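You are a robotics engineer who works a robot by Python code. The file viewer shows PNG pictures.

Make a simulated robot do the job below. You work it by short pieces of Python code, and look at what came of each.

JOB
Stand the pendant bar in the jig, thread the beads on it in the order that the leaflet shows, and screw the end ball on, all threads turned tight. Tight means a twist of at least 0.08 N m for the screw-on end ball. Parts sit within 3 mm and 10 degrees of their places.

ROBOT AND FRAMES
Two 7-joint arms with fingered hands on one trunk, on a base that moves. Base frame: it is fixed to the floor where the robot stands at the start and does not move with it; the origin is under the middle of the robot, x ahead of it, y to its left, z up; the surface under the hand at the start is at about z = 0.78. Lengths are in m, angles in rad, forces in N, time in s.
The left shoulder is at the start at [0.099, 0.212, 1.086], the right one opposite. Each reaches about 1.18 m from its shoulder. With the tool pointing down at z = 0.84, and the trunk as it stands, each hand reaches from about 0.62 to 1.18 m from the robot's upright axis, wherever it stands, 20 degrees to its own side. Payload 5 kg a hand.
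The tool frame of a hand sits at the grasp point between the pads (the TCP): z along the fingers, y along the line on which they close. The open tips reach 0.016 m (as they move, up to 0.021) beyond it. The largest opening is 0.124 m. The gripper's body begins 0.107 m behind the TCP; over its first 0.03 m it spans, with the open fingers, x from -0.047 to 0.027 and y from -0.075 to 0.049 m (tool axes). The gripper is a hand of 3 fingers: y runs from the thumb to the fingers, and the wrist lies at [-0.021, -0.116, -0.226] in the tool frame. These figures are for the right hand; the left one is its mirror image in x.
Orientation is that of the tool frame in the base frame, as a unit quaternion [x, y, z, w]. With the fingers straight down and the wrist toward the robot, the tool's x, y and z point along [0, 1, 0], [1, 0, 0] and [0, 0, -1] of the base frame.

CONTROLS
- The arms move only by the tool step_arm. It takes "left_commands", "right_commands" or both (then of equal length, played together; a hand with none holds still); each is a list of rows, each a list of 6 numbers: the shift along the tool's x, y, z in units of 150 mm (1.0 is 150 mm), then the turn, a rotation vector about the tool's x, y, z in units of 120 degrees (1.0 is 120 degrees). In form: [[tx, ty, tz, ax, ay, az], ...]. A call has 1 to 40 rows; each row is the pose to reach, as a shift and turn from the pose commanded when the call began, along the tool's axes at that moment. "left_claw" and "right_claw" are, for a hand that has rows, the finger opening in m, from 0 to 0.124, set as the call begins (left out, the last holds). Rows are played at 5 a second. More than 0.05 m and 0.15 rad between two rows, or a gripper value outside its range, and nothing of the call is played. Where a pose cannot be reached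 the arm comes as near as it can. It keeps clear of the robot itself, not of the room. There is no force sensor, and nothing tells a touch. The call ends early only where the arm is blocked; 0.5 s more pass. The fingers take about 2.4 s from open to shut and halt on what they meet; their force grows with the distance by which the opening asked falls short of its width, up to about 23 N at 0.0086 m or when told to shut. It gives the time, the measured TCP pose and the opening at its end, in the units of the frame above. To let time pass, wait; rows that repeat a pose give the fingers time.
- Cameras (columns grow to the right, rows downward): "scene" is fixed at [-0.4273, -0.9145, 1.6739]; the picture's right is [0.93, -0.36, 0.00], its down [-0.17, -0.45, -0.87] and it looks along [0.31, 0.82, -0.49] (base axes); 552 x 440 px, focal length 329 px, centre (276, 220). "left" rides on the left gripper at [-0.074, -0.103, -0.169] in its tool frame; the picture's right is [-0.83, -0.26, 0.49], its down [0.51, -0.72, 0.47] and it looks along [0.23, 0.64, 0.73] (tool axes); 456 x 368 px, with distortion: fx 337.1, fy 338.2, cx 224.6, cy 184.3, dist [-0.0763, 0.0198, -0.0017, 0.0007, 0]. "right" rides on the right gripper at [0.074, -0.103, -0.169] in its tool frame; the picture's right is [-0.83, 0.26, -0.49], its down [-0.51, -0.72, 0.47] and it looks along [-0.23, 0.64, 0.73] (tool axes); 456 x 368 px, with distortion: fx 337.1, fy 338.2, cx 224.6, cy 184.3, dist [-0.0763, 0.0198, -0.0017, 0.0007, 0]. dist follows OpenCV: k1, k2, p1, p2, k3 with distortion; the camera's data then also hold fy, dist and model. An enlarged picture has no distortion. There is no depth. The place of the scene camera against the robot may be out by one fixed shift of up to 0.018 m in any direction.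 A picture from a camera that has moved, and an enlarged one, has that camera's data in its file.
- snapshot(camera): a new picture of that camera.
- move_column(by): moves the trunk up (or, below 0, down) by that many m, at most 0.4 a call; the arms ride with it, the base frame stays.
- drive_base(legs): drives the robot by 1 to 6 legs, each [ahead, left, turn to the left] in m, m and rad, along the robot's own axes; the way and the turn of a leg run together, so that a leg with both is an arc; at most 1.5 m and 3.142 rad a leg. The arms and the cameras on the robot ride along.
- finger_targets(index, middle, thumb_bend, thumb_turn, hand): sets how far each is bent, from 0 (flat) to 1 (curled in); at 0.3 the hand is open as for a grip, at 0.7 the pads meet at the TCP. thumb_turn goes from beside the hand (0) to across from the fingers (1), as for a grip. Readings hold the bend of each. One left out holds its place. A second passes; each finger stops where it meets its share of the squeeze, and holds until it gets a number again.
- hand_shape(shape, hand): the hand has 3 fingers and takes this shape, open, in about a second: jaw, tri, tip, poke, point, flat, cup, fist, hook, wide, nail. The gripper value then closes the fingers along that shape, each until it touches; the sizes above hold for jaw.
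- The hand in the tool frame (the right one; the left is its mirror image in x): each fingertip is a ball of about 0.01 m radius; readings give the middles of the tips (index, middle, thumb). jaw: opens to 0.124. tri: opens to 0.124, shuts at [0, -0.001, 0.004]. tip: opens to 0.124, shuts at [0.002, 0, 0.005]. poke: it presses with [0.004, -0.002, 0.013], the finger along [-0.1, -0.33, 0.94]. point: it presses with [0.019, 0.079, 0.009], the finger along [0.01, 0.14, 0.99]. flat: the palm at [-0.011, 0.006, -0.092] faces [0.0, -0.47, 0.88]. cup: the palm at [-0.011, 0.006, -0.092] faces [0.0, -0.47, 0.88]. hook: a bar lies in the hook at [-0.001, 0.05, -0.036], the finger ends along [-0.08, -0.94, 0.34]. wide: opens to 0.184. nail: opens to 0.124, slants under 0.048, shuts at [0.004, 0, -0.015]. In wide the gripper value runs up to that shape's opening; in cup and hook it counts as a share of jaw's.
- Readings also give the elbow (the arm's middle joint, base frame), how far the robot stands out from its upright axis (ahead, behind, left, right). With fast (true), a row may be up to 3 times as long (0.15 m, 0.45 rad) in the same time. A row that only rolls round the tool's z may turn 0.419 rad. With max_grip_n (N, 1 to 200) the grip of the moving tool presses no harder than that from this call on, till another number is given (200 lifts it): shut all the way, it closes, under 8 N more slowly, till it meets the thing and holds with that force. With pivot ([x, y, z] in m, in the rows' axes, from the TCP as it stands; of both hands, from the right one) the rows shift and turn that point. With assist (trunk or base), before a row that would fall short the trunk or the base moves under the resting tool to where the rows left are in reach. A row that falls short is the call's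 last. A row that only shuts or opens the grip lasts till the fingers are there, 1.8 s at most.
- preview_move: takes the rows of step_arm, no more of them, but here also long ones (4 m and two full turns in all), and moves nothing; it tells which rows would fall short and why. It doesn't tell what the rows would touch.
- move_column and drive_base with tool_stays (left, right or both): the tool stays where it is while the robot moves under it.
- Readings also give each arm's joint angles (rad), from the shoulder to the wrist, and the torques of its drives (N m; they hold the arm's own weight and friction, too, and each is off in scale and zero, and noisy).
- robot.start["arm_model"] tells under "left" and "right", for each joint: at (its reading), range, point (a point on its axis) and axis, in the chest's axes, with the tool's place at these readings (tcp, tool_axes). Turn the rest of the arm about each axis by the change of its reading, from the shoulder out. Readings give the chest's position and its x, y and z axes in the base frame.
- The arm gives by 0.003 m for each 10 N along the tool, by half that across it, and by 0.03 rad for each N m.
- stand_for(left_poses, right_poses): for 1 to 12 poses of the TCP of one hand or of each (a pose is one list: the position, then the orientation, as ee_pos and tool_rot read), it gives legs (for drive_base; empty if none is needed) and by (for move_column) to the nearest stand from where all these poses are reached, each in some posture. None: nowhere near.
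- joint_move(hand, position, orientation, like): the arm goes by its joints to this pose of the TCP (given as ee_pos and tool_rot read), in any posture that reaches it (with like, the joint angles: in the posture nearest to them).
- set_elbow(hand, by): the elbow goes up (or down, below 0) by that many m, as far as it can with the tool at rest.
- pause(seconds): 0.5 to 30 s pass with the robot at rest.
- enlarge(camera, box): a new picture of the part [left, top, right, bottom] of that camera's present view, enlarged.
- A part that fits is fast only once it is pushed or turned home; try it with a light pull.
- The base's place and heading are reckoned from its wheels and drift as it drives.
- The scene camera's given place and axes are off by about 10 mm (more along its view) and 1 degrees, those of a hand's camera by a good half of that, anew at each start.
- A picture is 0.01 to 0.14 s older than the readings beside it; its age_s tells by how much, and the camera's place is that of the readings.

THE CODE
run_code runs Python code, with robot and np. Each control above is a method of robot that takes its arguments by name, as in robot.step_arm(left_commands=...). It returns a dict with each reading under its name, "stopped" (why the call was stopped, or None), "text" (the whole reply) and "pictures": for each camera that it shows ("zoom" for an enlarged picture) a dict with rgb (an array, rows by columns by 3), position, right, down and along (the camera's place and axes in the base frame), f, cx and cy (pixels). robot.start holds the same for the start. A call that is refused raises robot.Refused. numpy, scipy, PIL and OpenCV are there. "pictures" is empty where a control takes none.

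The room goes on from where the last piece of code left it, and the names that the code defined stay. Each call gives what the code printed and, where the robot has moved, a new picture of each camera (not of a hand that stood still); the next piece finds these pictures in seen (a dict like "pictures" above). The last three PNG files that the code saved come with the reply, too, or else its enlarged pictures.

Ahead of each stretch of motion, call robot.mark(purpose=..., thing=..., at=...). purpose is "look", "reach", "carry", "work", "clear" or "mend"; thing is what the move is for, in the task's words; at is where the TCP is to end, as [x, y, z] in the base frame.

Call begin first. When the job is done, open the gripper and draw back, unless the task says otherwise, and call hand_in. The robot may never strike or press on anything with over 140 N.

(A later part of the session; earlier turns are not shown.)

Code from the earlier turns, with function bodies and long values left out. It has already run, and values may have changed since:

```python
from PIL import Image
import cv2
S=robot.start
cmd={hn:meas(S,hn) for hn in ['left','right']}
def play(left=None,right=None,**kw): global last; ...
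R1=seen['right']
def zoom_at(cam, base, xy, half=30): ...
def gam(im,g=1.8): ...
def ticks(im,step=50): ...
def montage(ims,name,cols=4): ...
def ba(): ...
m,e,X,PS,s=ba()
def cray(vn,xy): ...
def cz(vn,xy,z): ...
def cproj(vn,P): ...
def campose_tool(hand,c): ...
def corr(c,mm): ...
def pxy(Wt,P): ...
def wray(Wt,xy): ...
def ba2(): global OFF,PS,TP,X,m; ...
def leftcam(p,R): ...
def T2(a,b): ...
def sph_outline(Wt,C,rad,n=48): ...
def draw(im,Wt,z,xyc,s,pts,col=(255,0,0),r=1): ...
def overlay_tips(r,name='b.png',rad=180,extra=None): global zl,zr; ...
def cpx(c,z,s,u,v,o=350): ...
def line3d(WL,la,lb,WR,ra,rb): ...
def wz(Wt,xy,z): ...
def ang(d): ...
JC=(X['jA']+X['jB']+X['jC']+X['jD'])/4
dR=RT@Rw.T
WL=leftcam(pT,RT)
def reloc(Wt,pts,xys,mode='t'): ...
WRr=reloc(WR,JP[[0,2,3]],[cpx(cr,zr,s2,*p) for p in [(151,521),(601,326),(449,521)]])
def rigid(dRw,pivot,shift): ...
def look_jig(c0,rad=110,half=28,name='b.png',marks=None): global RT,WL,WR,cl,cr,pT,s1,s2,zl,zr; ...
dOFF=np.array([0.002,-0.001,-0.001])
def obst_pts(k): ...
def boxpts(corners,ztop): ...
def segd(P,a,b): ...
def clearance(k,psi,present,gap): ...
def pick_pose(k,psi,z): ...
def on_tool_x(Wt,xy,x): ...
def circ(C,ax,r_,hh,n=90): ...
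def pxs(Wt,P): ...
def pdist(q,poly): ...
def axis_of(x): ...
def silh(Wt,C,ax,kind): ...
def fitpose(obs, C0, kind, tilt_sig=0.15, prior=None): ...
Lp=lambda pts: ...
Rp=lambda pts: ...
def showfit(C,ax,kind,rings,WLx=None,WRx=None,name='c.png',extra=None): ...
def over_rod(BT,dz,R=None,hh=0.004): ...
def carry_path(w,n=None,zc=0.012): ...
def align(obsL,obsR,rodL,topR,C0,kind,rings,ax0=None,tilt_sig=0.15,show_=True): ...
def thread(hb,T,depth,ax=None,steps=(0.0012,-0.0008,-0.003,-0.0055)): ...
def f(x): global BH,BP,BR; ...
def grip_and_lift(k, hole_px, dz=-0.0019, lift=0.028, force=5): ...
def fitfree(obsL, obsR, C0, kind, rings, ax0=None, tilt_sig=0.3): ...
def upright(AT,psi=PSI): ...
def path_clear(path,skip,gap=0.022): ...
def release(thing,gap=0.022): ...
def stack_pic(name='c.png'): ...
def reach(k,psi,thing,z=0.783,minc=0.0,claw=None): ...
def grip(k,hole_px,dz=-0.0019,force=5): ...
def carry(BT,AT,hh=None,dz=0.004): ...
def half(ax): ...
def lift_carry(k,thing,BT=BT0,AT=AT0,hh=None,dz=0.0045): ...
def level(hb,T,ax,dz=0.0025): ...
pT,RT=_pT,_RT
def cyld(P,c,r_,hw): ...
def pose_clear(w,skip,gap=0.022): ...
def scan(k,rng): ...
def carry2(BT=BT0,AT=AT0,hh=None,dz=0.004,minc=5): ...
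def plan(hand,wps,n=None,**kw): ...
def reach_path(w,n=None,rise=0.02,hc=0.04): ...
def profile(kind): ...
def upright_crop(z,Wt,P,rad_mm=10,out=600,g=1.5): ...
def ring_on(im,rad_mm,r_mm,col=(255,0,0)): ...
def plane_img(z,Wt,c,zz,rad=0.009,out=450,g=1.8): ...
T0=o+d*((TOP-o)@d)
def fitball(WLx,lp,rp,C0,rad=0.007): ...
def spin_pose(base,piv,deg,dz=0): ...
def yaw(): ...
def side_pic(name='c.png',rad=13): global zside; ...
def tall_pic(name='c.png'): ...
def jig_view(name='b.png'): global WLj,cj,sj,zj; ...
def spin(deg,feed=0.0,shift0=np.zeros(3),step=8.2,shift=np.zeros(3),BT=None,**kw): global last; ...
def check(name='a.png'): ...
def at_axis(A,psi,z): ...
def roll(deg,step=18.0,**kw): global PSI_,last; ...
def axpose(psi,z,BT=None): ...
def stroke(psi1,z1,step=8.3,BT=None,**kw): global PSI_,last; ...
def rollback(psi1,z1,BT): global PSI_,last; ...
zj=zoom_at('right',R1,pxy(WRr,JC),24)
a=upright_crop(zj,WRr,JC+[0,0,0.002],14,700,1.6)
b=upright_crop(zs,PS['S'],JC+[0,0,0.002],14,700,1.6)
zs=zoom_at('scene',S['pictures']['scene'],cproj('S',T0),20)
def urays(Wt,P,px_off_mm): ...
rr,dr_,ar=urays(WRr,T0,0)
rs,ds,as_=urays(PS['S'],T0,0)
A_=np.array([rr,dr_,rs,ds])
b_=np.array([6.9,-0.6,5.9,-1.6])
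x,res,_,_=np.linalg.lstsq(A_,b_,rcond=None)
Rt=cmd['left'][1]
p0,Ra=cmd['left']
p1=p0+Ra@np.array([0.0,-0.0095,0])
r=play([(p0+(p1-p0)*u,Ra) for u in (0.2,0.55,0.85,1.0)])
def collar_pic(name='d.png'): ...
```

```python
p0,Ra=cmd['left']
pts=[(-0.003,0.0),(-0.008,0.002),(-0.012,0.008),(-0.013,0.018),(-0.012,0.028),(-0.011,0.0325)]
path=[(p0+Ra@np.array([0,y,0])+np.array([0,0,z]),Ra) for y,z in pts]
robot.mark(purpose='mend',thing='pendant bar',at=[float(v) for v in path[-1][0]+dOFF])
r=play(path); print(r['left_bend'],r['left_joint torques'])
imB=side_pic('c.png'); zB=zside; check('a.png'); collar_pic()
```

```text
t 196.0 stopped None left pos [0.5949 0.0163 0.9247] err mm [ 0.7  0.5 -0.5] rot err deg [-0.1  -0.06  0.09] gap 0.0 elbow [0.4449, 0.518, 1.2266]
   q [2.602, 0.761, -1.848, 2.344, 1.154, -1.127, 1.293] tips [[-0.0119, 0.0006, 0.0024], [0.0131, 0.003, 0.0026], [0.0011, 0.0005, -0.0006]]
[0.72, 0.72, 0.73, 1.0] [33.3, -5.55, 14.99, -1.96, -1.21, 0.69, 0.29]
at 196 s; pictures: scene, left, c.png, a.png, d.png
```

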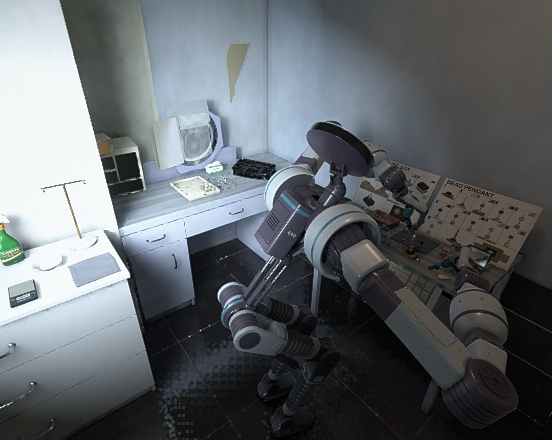

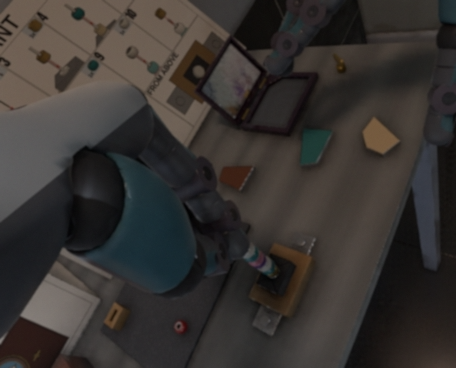

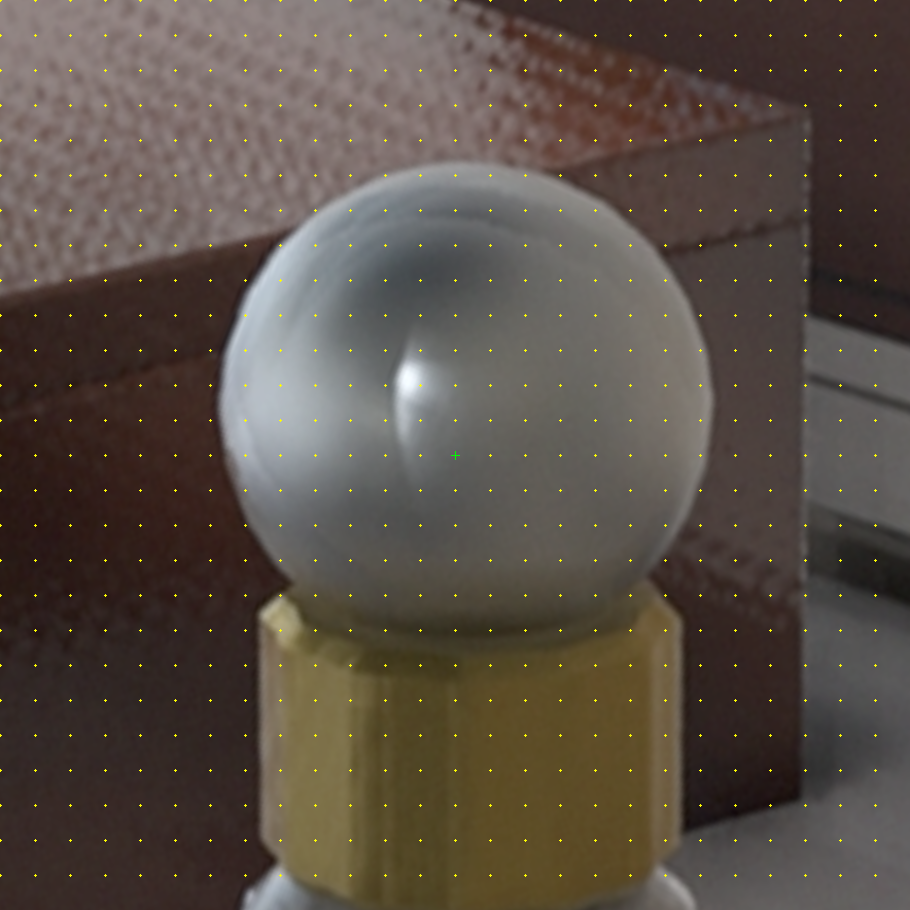

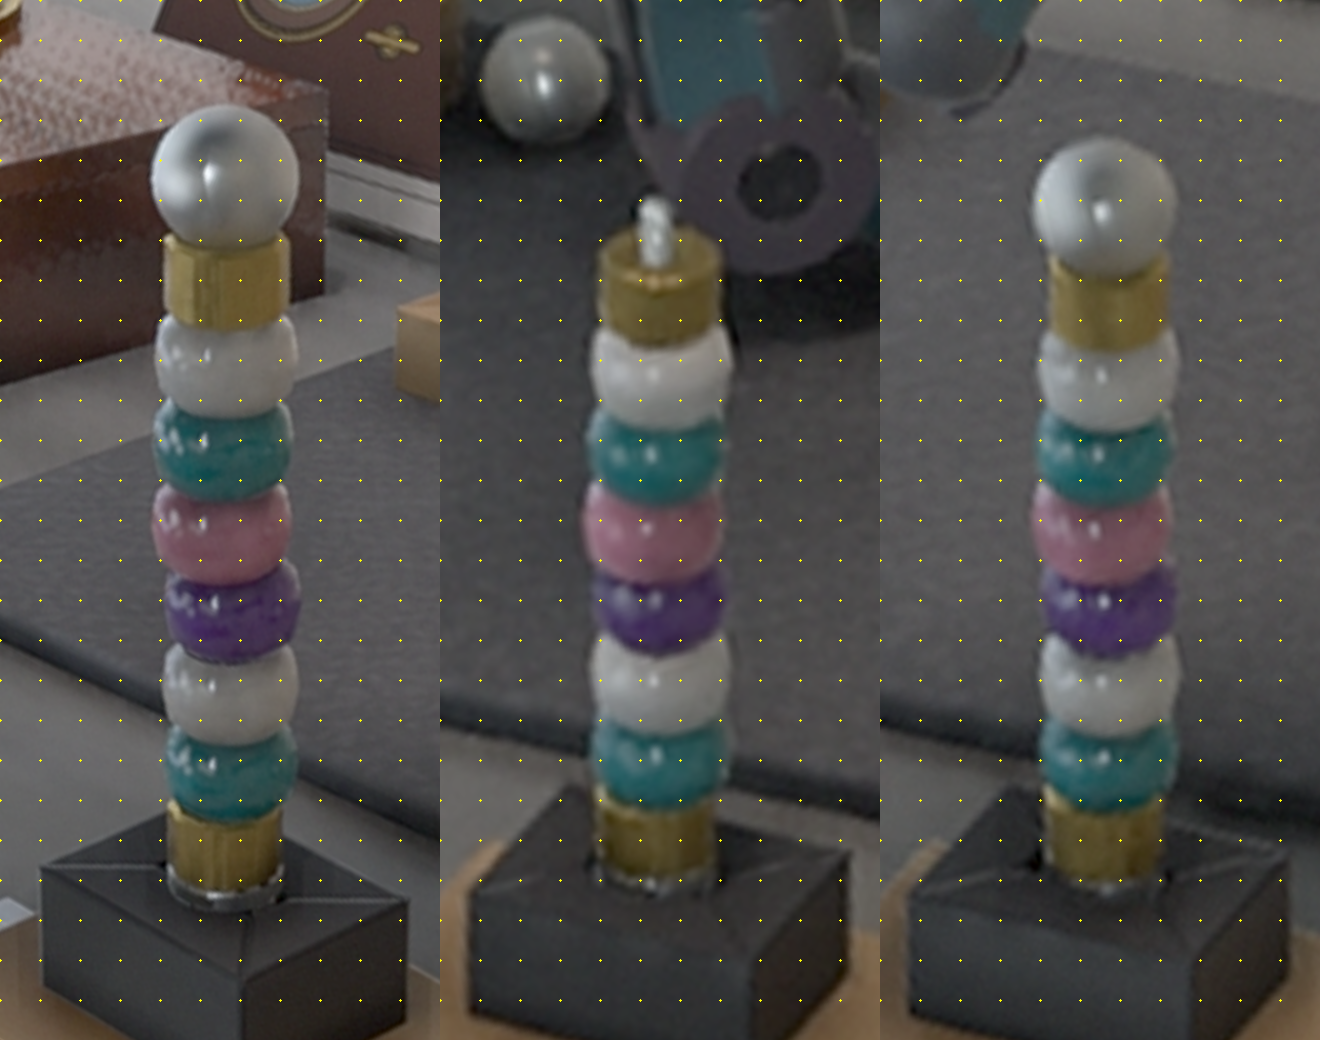

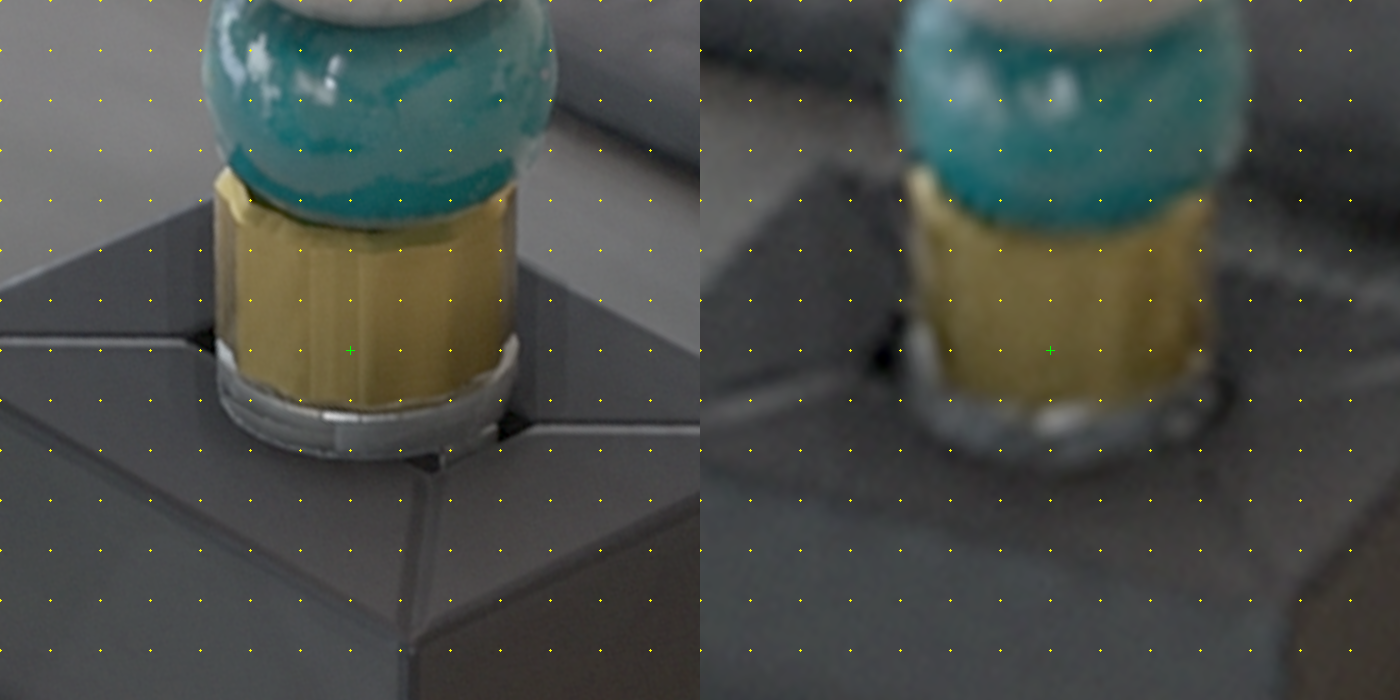

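```python
BT4=np.array([-0.0015,-0.0007,0.0042])
tgt=axpose(62,0.8940,BT4); mid=axpose(20,0.9200,BT4)
robot.mark(purpose='reach',thing='screw-on end ball',at=[float(v) for v in tgt[0]+dOFF])
r=robot.hand_shape(shape='tip',hand='left'); print(r['left_fingertips'],r['left_ee_pos'])
path=plan('left',[mid,tgt],n=13)
for p,R in path: print(np.round(p+R@BT4,4), round(np.degrees(np.arctan2(R[1,1],R[0,1]))))
```

```text
[[-0.0028, 0.0624, 0.0057], [0.0135, -0.0058, -0.0527], [0.0005, -0.0676, 0.0041]] [0.5947, 0.016, 0.9248]
[0.5936 0.0145 0.921 ] -24
[0.5957 0.0136 0.921 ] -21
[0.5988 0.0124 0.9208] -17
[0.6026 0.0109 0.9204] -11
[0.6067 0.0092 0.9198] -5
[0.6106 0.0076 0.9188] 3
[0.6136 0.0064 0.9176] 10
[0.6151 0.0057 0.9161] 19
[0.6153 0.0054 0.9139] 27
[0.6155 0.0052 0.9103] 34
[0.6156 0.005  0.9057] 42
[0.6156 0.005  0.901 ] 48
[0.6156 0.005  0.8966] 54
[0.6155 0.005  0.893 ] 58
[0.6153 0.0051 0.8906] 61
[0.6153 0.0051 0.8898] 62
at 197 s; pictures: scene, left
```

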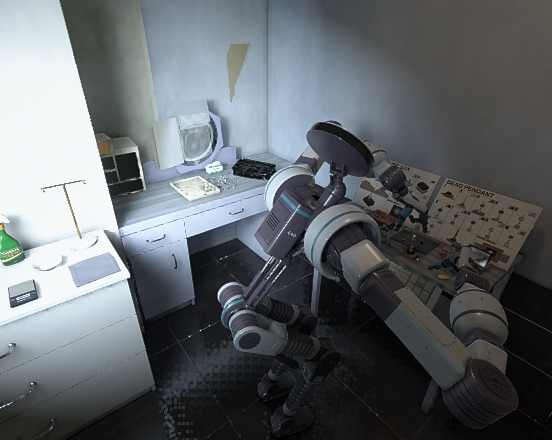

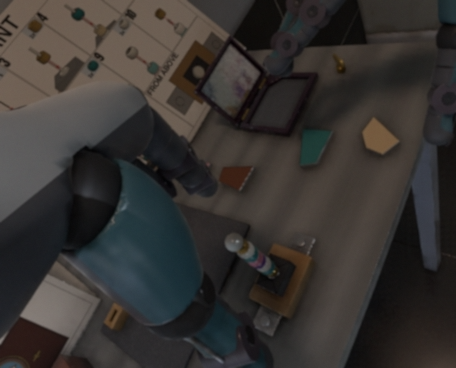

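```python
r=play(path,left_claw=0.028,max_grip_n=16); PSI_=62
look_jig(T0,rad=200,half=36,marks=[cmd['left'][0]+dOFF+dR@cmd['left'][1]@np.array(t) for t in r['left_fingertips']+[list(BT4)]])
print(r['left_joint torques'])
```

```text
t 200.8 stopped None left pos [0.6145 0.0059 0.8928] err mm [ 0.2 -0.5 -1.2] rot err deg [-0.28 -0.17  0.09] gap 0.0281 elbow [0.5308, 0.3341, 1.2576]
   q [2.599, 0.328, -1.908, 2.063, 1.562, -1.815, 2.724] tips [[-0.0022, 0.024, 0.0048], [0.0125, -0.0039, -0.0567], [0.0005, -0.0255, 0.0028]]
[38.16, -0.21, 14.51, -4.3, -0.81, -0.93, 0.24]
at 201 s; pictures: scene, left, b.png
```

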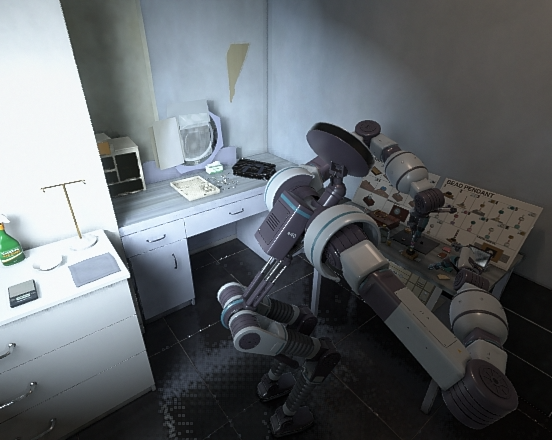

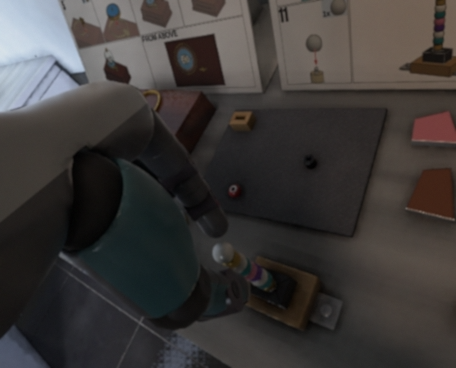

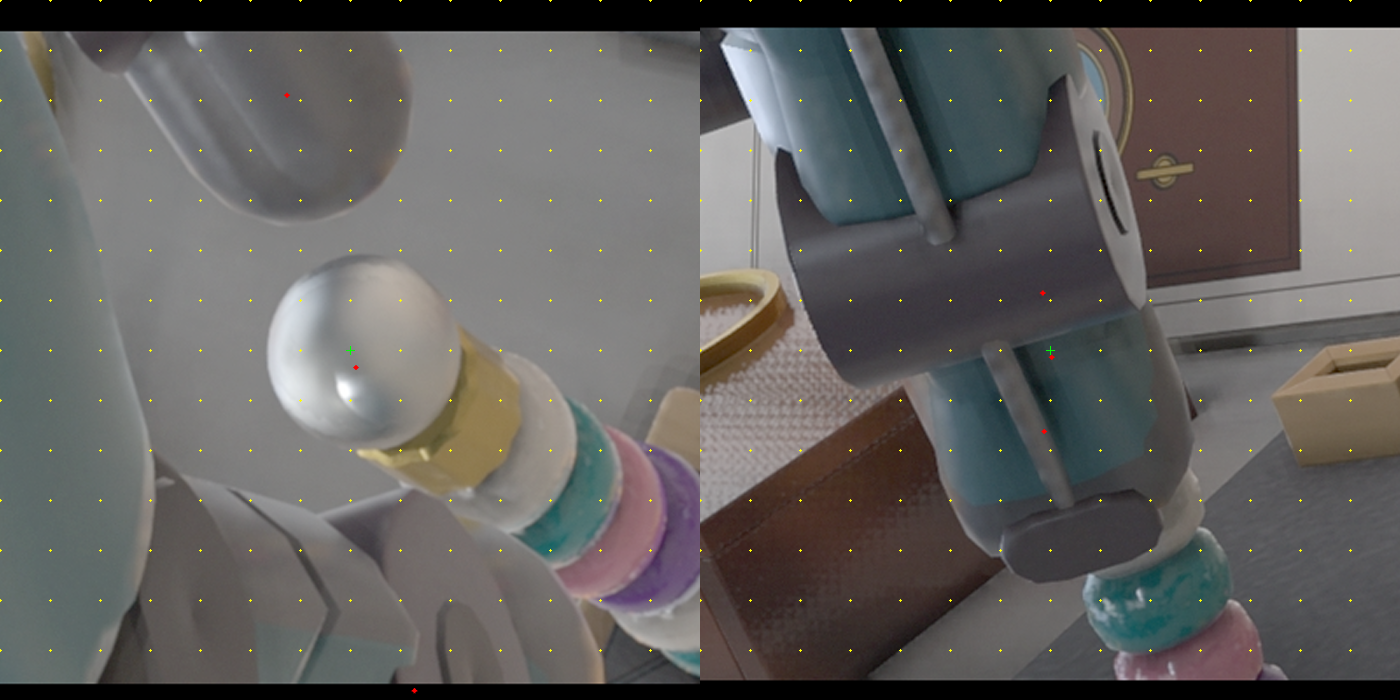

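```python
B=wz(WL,Lp([(365,351)])[0],0.8885); print(B, RT.T@(B-pT), 'pT',pT)
```

```text
[0.6186 0.0045 0.8885] [-0.0024  0.0003  0.0045] pT [0.6163 0.0054 0.893 ]
at 201 s; pictures: none, as the robot has not moved
```

```python
robot.mark(purpose='work',thing='screw-on end ball',at=[float(v) for v in cmd['left'][0]+dOFF])
r=play([cmd['left']],left_claw=0.0,max_grip_n=16); print(r['left_bend'],r['left_joint torques'])
def fing():
    z=robot.enlarge(camera='left',box=[175,205,273,284])['pictures']['zoom']; return z['rgb']
F=[fing()]; print(F[0].shape)
def showF(idx,name='f.png'):
    ims=[ticks(cv2.resize(gam(F[i],1.9),None,fx=1.6,fy=1.6,interpolation=cv2.INTER_CUBIC)) for i in idx]
    montage(ims,name,2 if len(ims)>1 else 1)
showF([0]); check('a.png')
```

```text
t 202.1 stopped None left pos [0.6149 0.0058 0.8925] err mm [ 0.6 -0.6 -1.5] rot err deg [-0.28 -0.17  0.09] gap 0.0108 elbow [0.5308, 0.3341, 1.2576]
   q [2.601, 0.328, -1.908, 2.063, 1.56, -1.815, 2.724] tips [[-0.0028, 0.0133, 0.0044], [0.0137, -0.0042, -0.0595], [-0.0002, -0.0152, 0.0033]]
[0.68, 0.95, 0.66, 1.0] [37.92, -1.1, 15.1, -3.01, -0.78, -0.97, 0.29]
(373, 456, 3)
at 202 s; pictures: scene, left, f.png, a.png
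```

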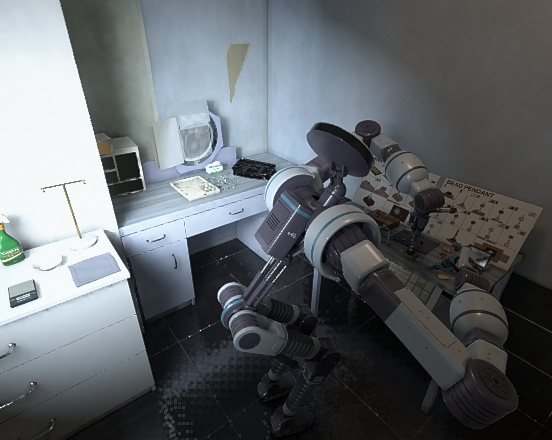

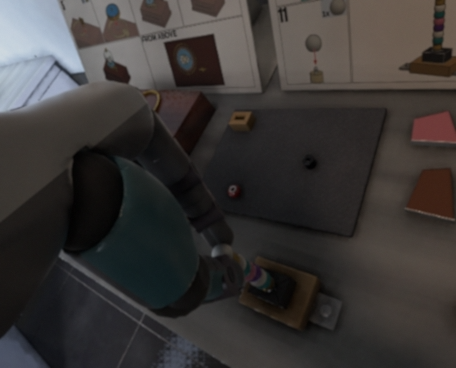

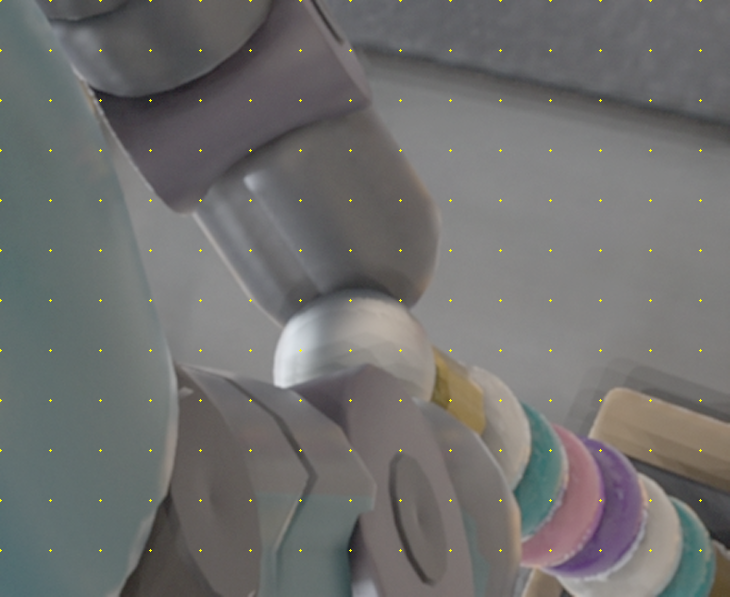

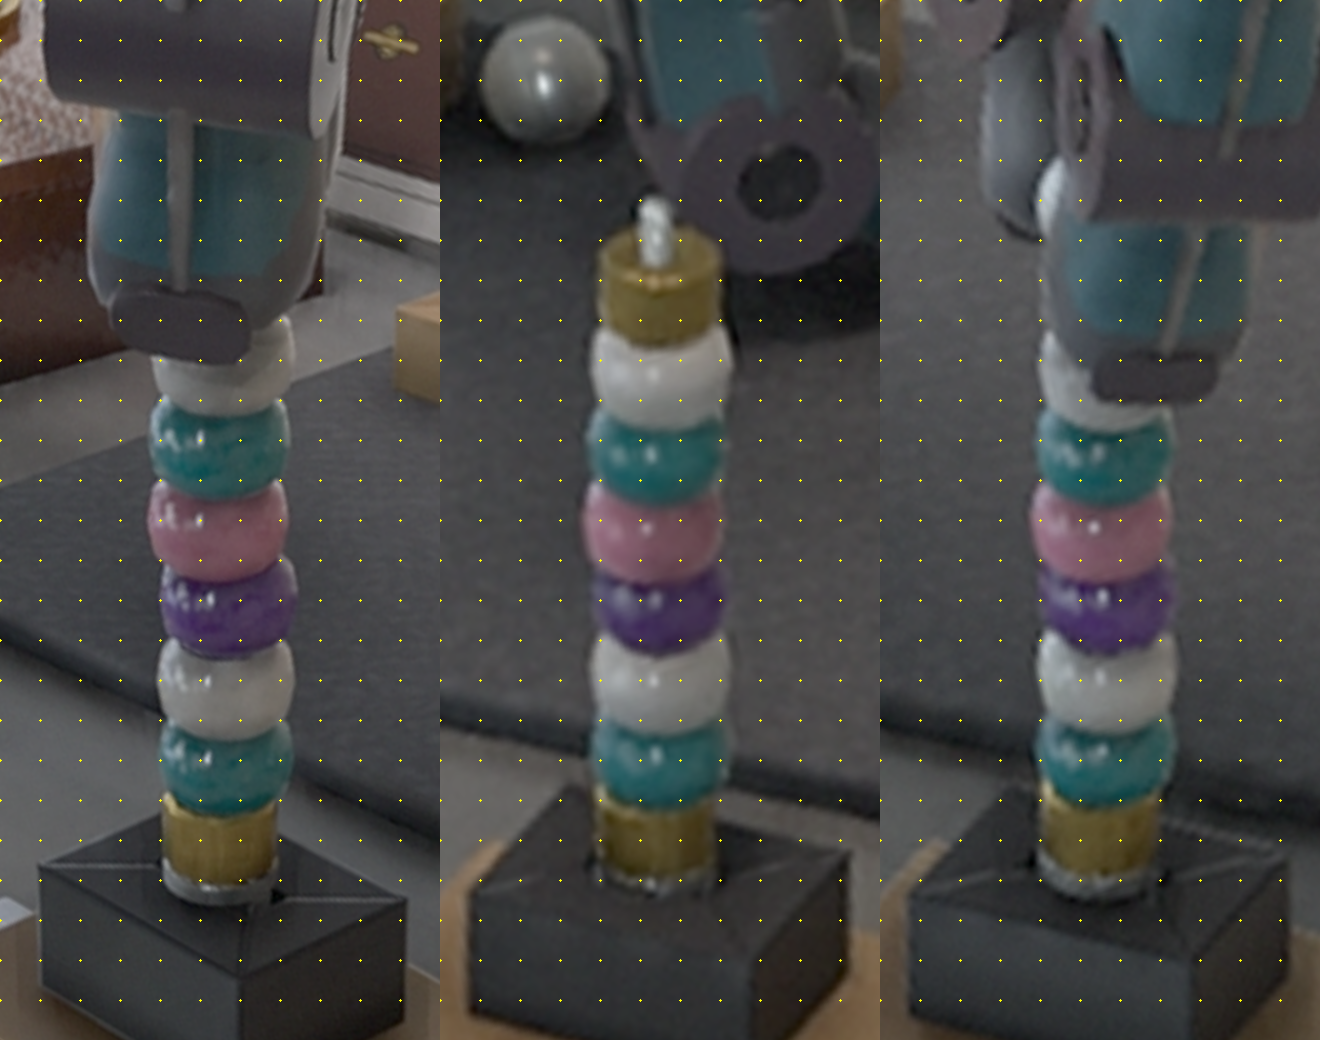

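```python
BT4=np.array([-0.0018,-0.0007,0.0043])
robot.mark(purpose='work',thing='screw-on end ball',at=[float(v) for v in axpose(22,0.8930,BT4)[0]+dOFF])
r=stroke(22,0.8930,BT=BT4)
F.append(fing()); showF([0,1]); check('a.png'); collar_pic()
```

```text
t 204.0 stopped None left pos [0.6164 0.007  0.8922] err mm [ 1.3 -0.5 -0.8] rot err deg [0.13 0.19 0.02] gap 0.01 elbow [0.5012, 0.4011, 1.2656]
   q [2.635, 0.476, -1.939, 2.246, 1.225, -1.548, 2.152] tips [[-0.0028, 0.0133, 0.0044], [0.0124, -0.0027, -0.0694], [-0.0016, -0.0147, 0.0031]]
   torques [36.88, -2.12, 14.87, -2.19, -1.03, -0.47, 0.18] psi 22
at 204 s; pictures: scene, left, f.png, a.png, d.png
```

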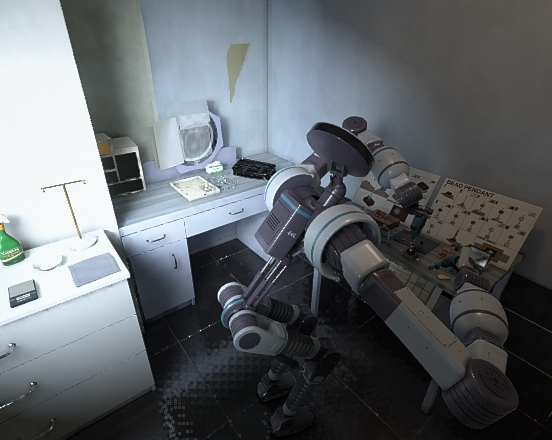

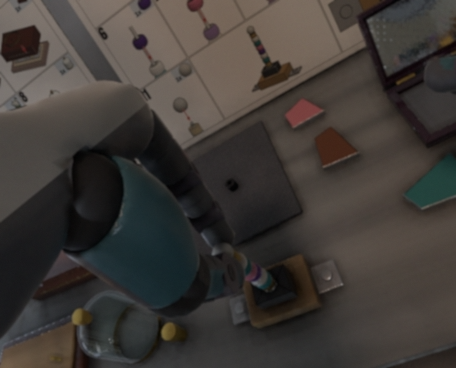

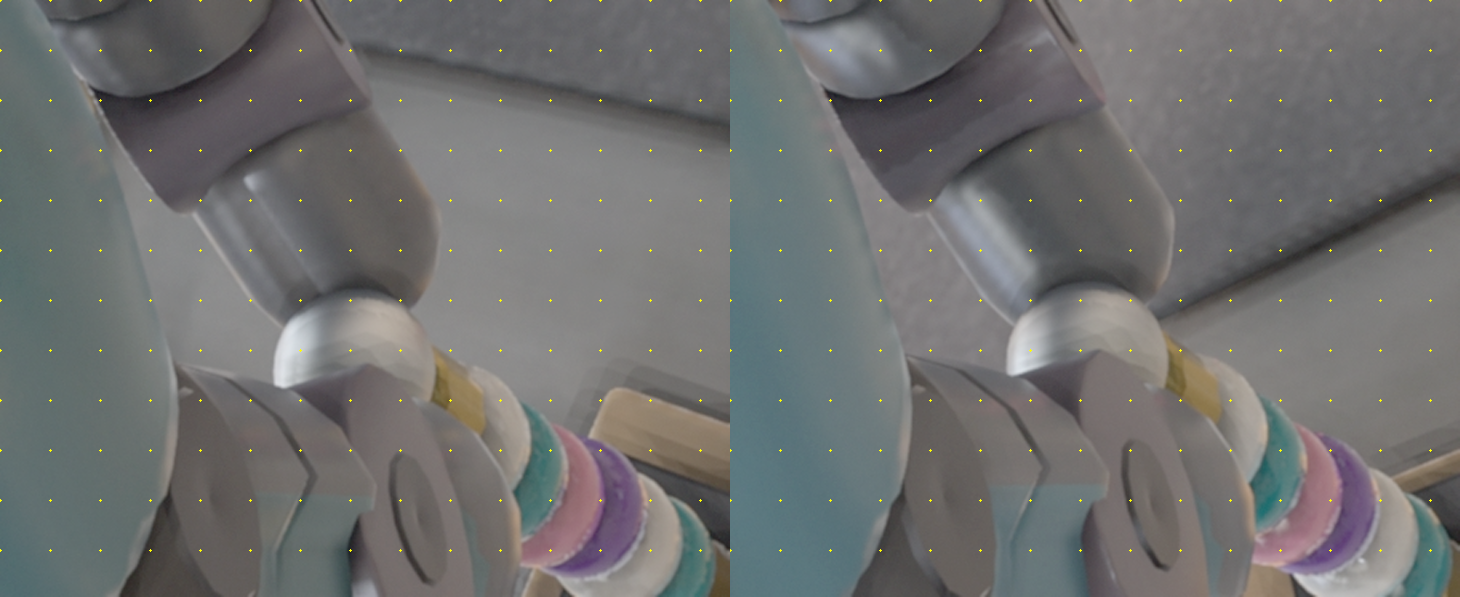

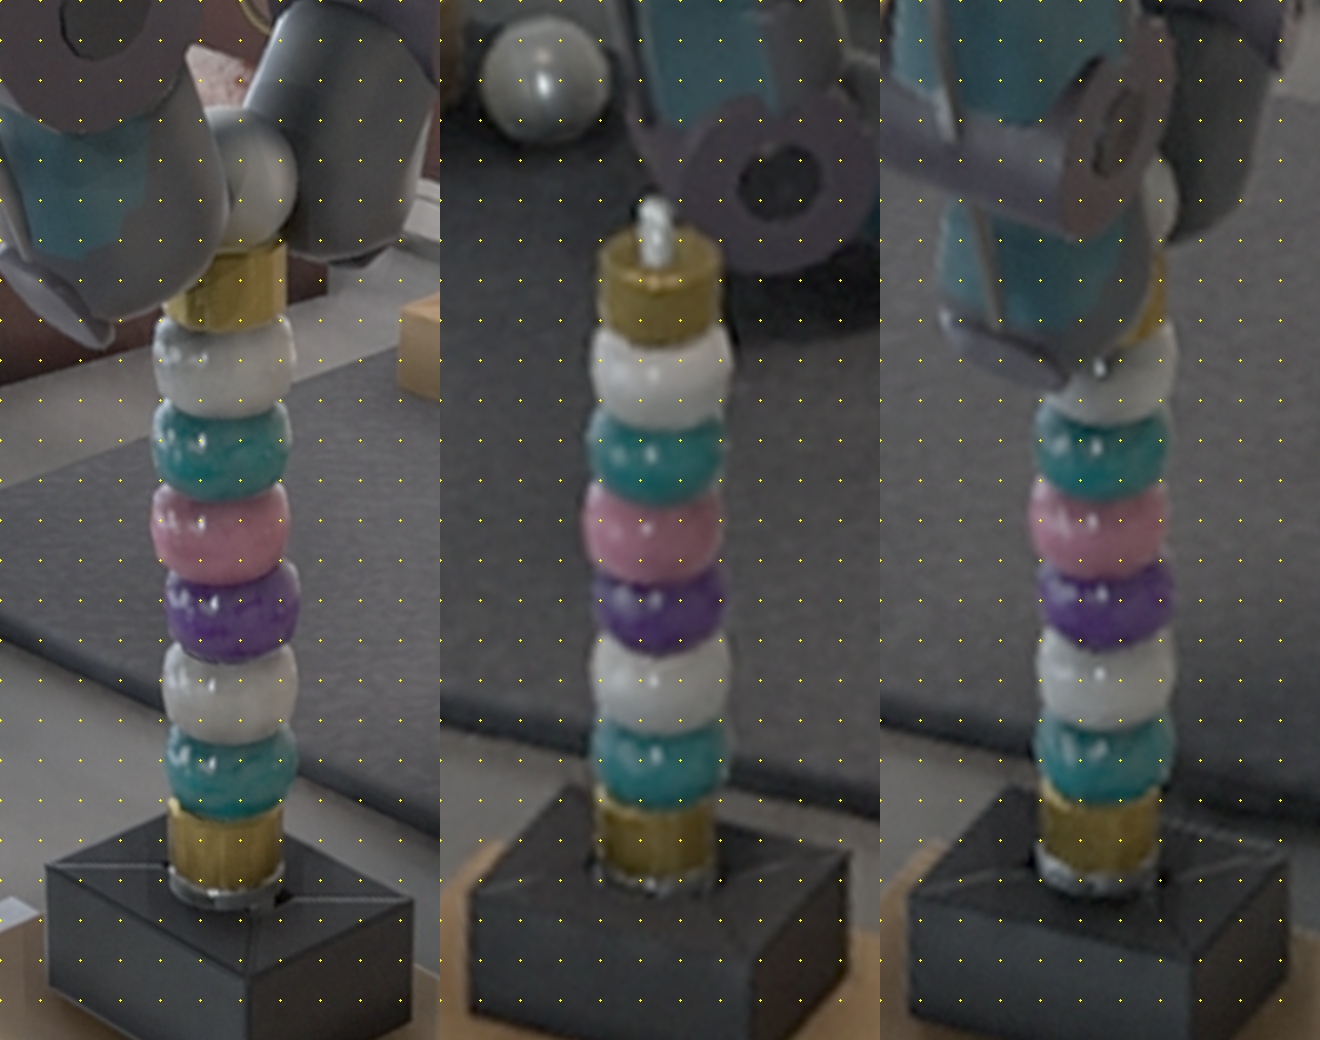

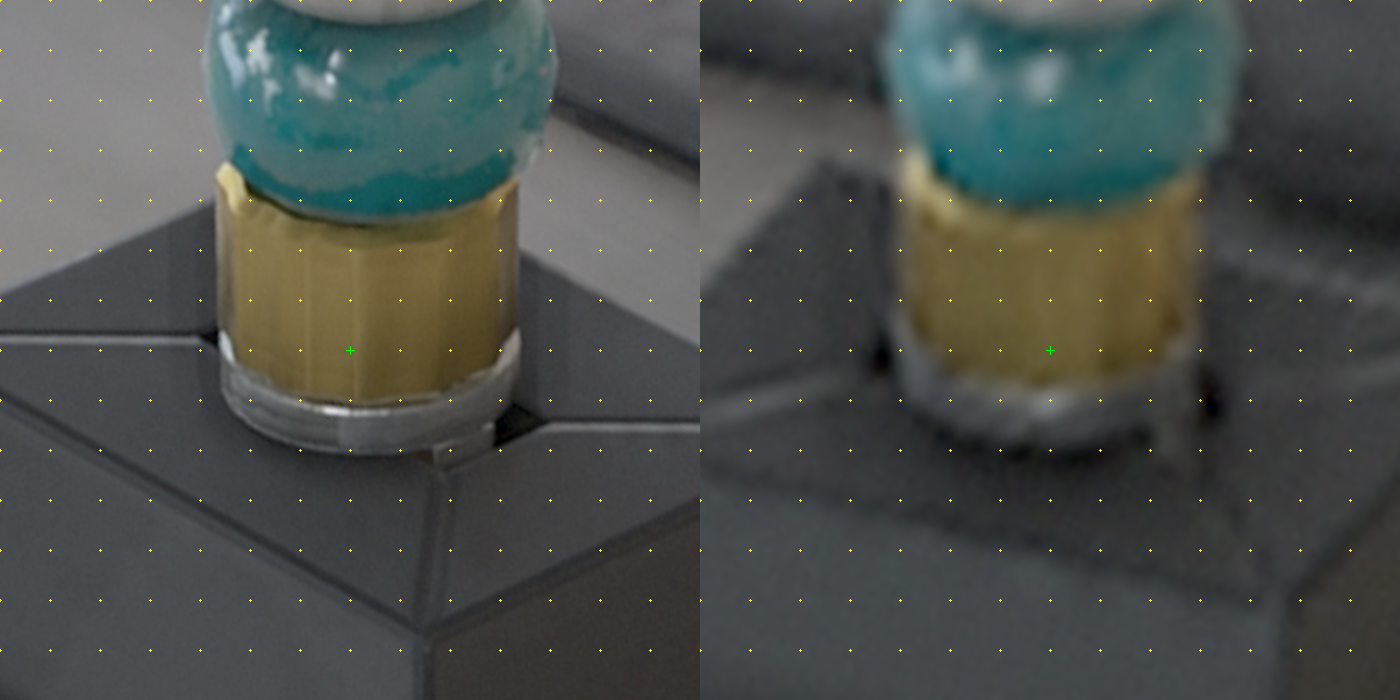

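```python
robot.mark(purpose='work',thing='screw-on end ball',at=[float(v) for v in axpose(-25,0.8914,BT4)[0]+dOFF])
r=stroke(-25,0.8914,BT=BT4)
F.append(fing()); showF([1,2]); imC=side_pic('c.png'); collar_pic()
```

```text
t 206.0 stopped None left pos [0.6175 0.0062 0.8923] err mm [ 1.1 -1.2  0.9] rot err deg [ 0.41 -0.01 -0.07] gap 0.01 elbow [0.4555, 0.4942, 1.24]
   q [2.637, 0.7, -1.972, 2.293, 1.098, -1.037, 1.333] tips [[-0.0028, 0.0133, 0.0044], [0.0124, -0.0027, -0.0694], [-0.0016, -0.0147, 0.0031]]
   torques [32.64, -5.53, 14.34, -1.79, -0.7, 0.56, 0.3] psi -25
at 206 s; pictures: scene, left, f.png, c.png, d.png
```

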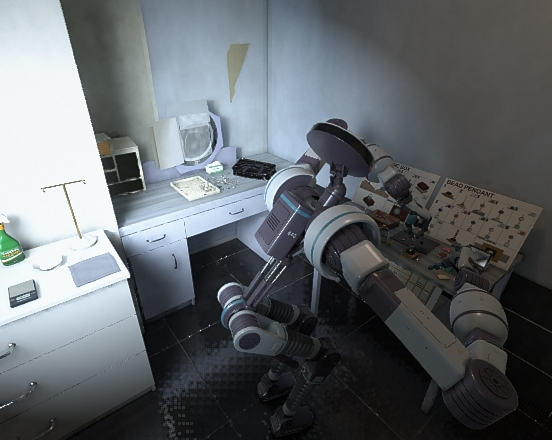

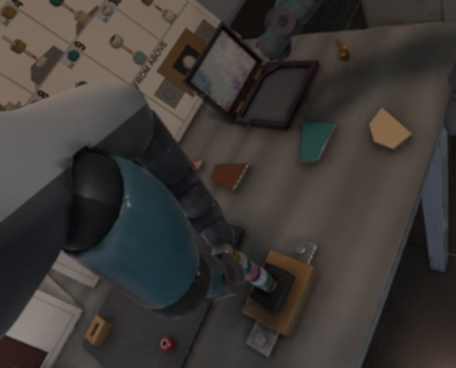

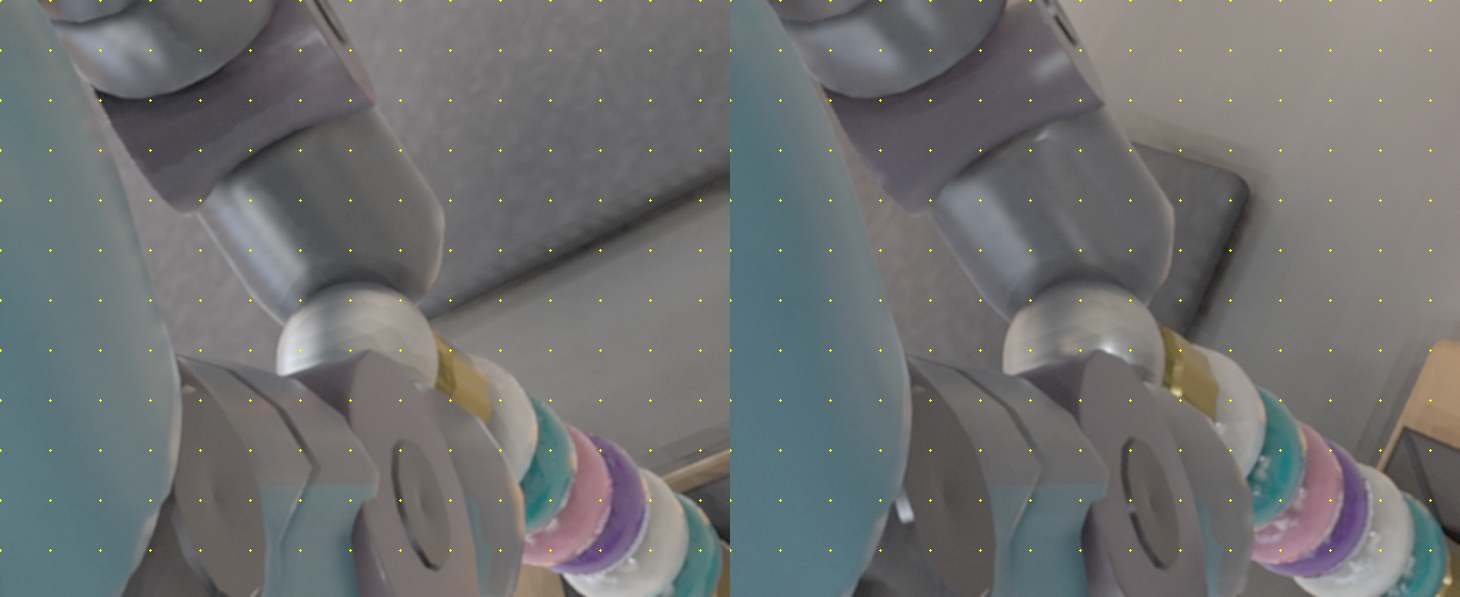

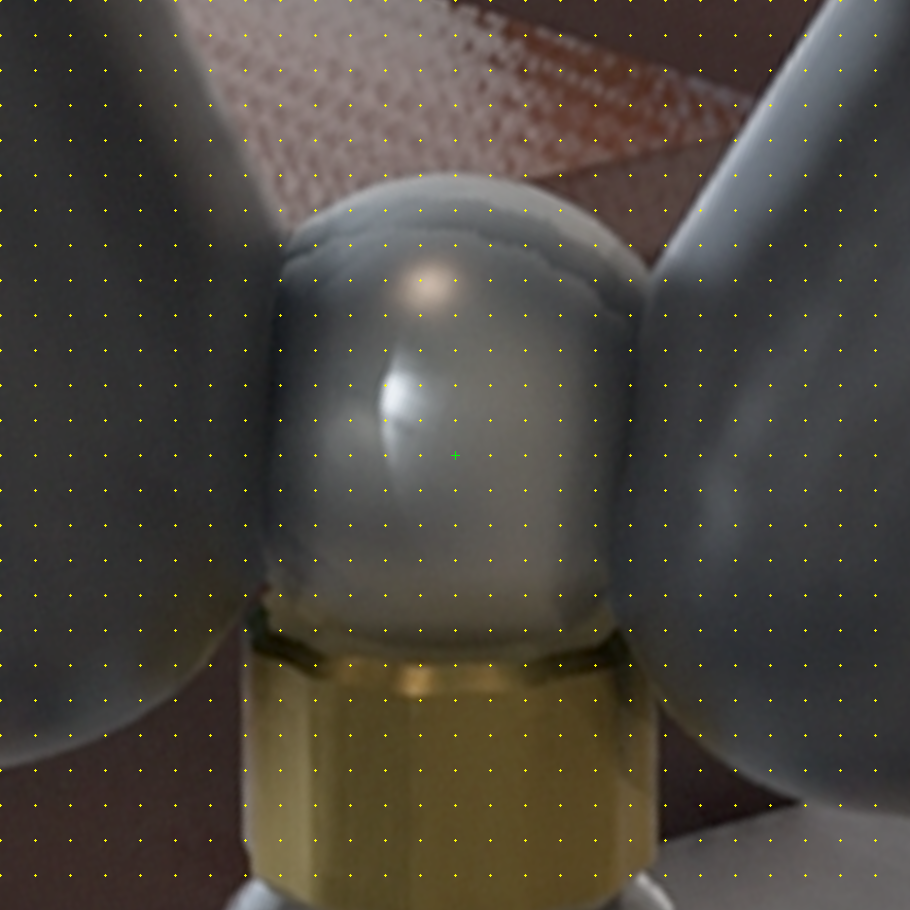

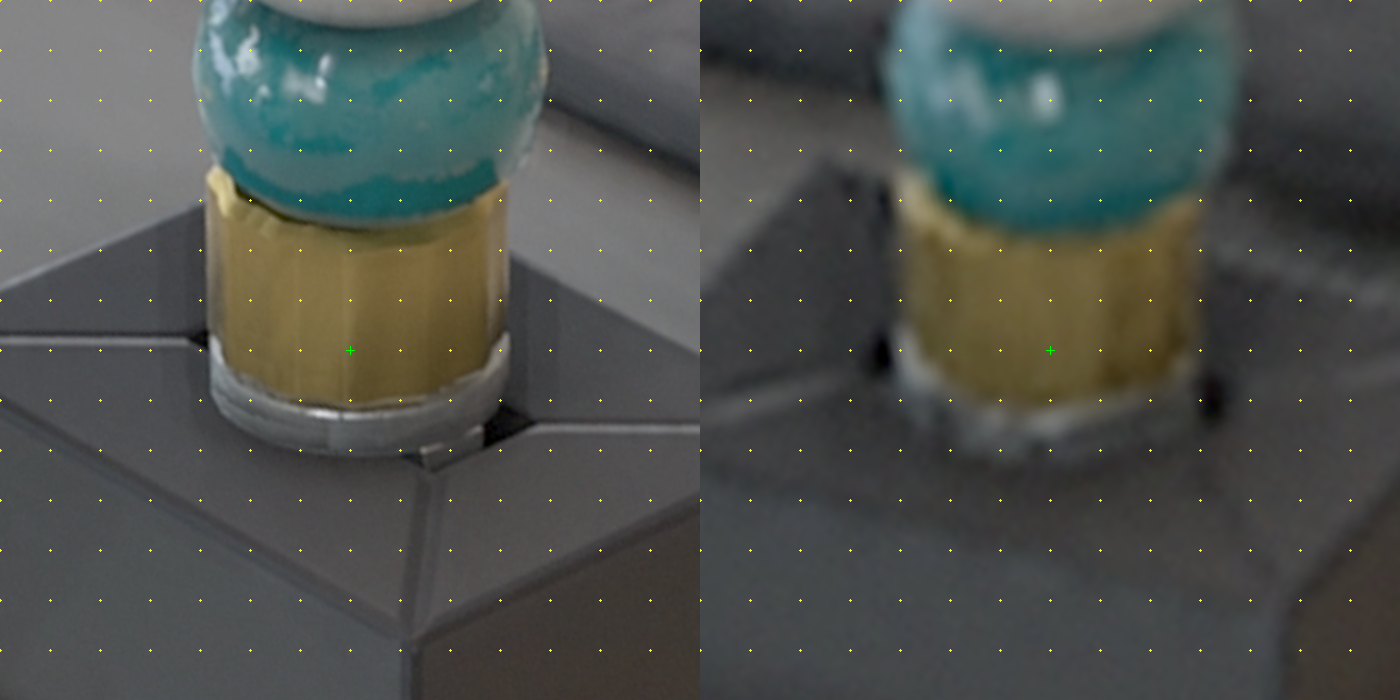

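```python
robot.mark(purpose='work',thing='screw-on end ball',at=[float(v) for v in axpose(-85,0.8916,BT4)[0]+dOFF])
r=stroke(-85,0.8916,BT=BT4)
F.append(fing()); showF([2,3]); check('a.png'); collar_pic()
```

```text
t 208.4 stopped None left pos [0.6182 0.0047 0.895 ] err mm [ 0.5 -2.   3.4] rot err deg [-0.22 -0.24  0.04] gap 0.0086 elbow [0.452, 0.5215, 1.1907]
   q [2.505, 0.775, -1.873, 2.051, 1.944, -0.775, -0.363] tips [[-0.0043, 0.0086, 0.0045], [0.0124, -0.0027, -0.0694], [0.0016, -0.0109, 0.0015]]
   torques [31.8, -5.9, 12.1, -1.12, -0.14, 0.25, 0.09] psi -85
at 208 s; pictures: scene, left, f.png, a.png, d.png
```

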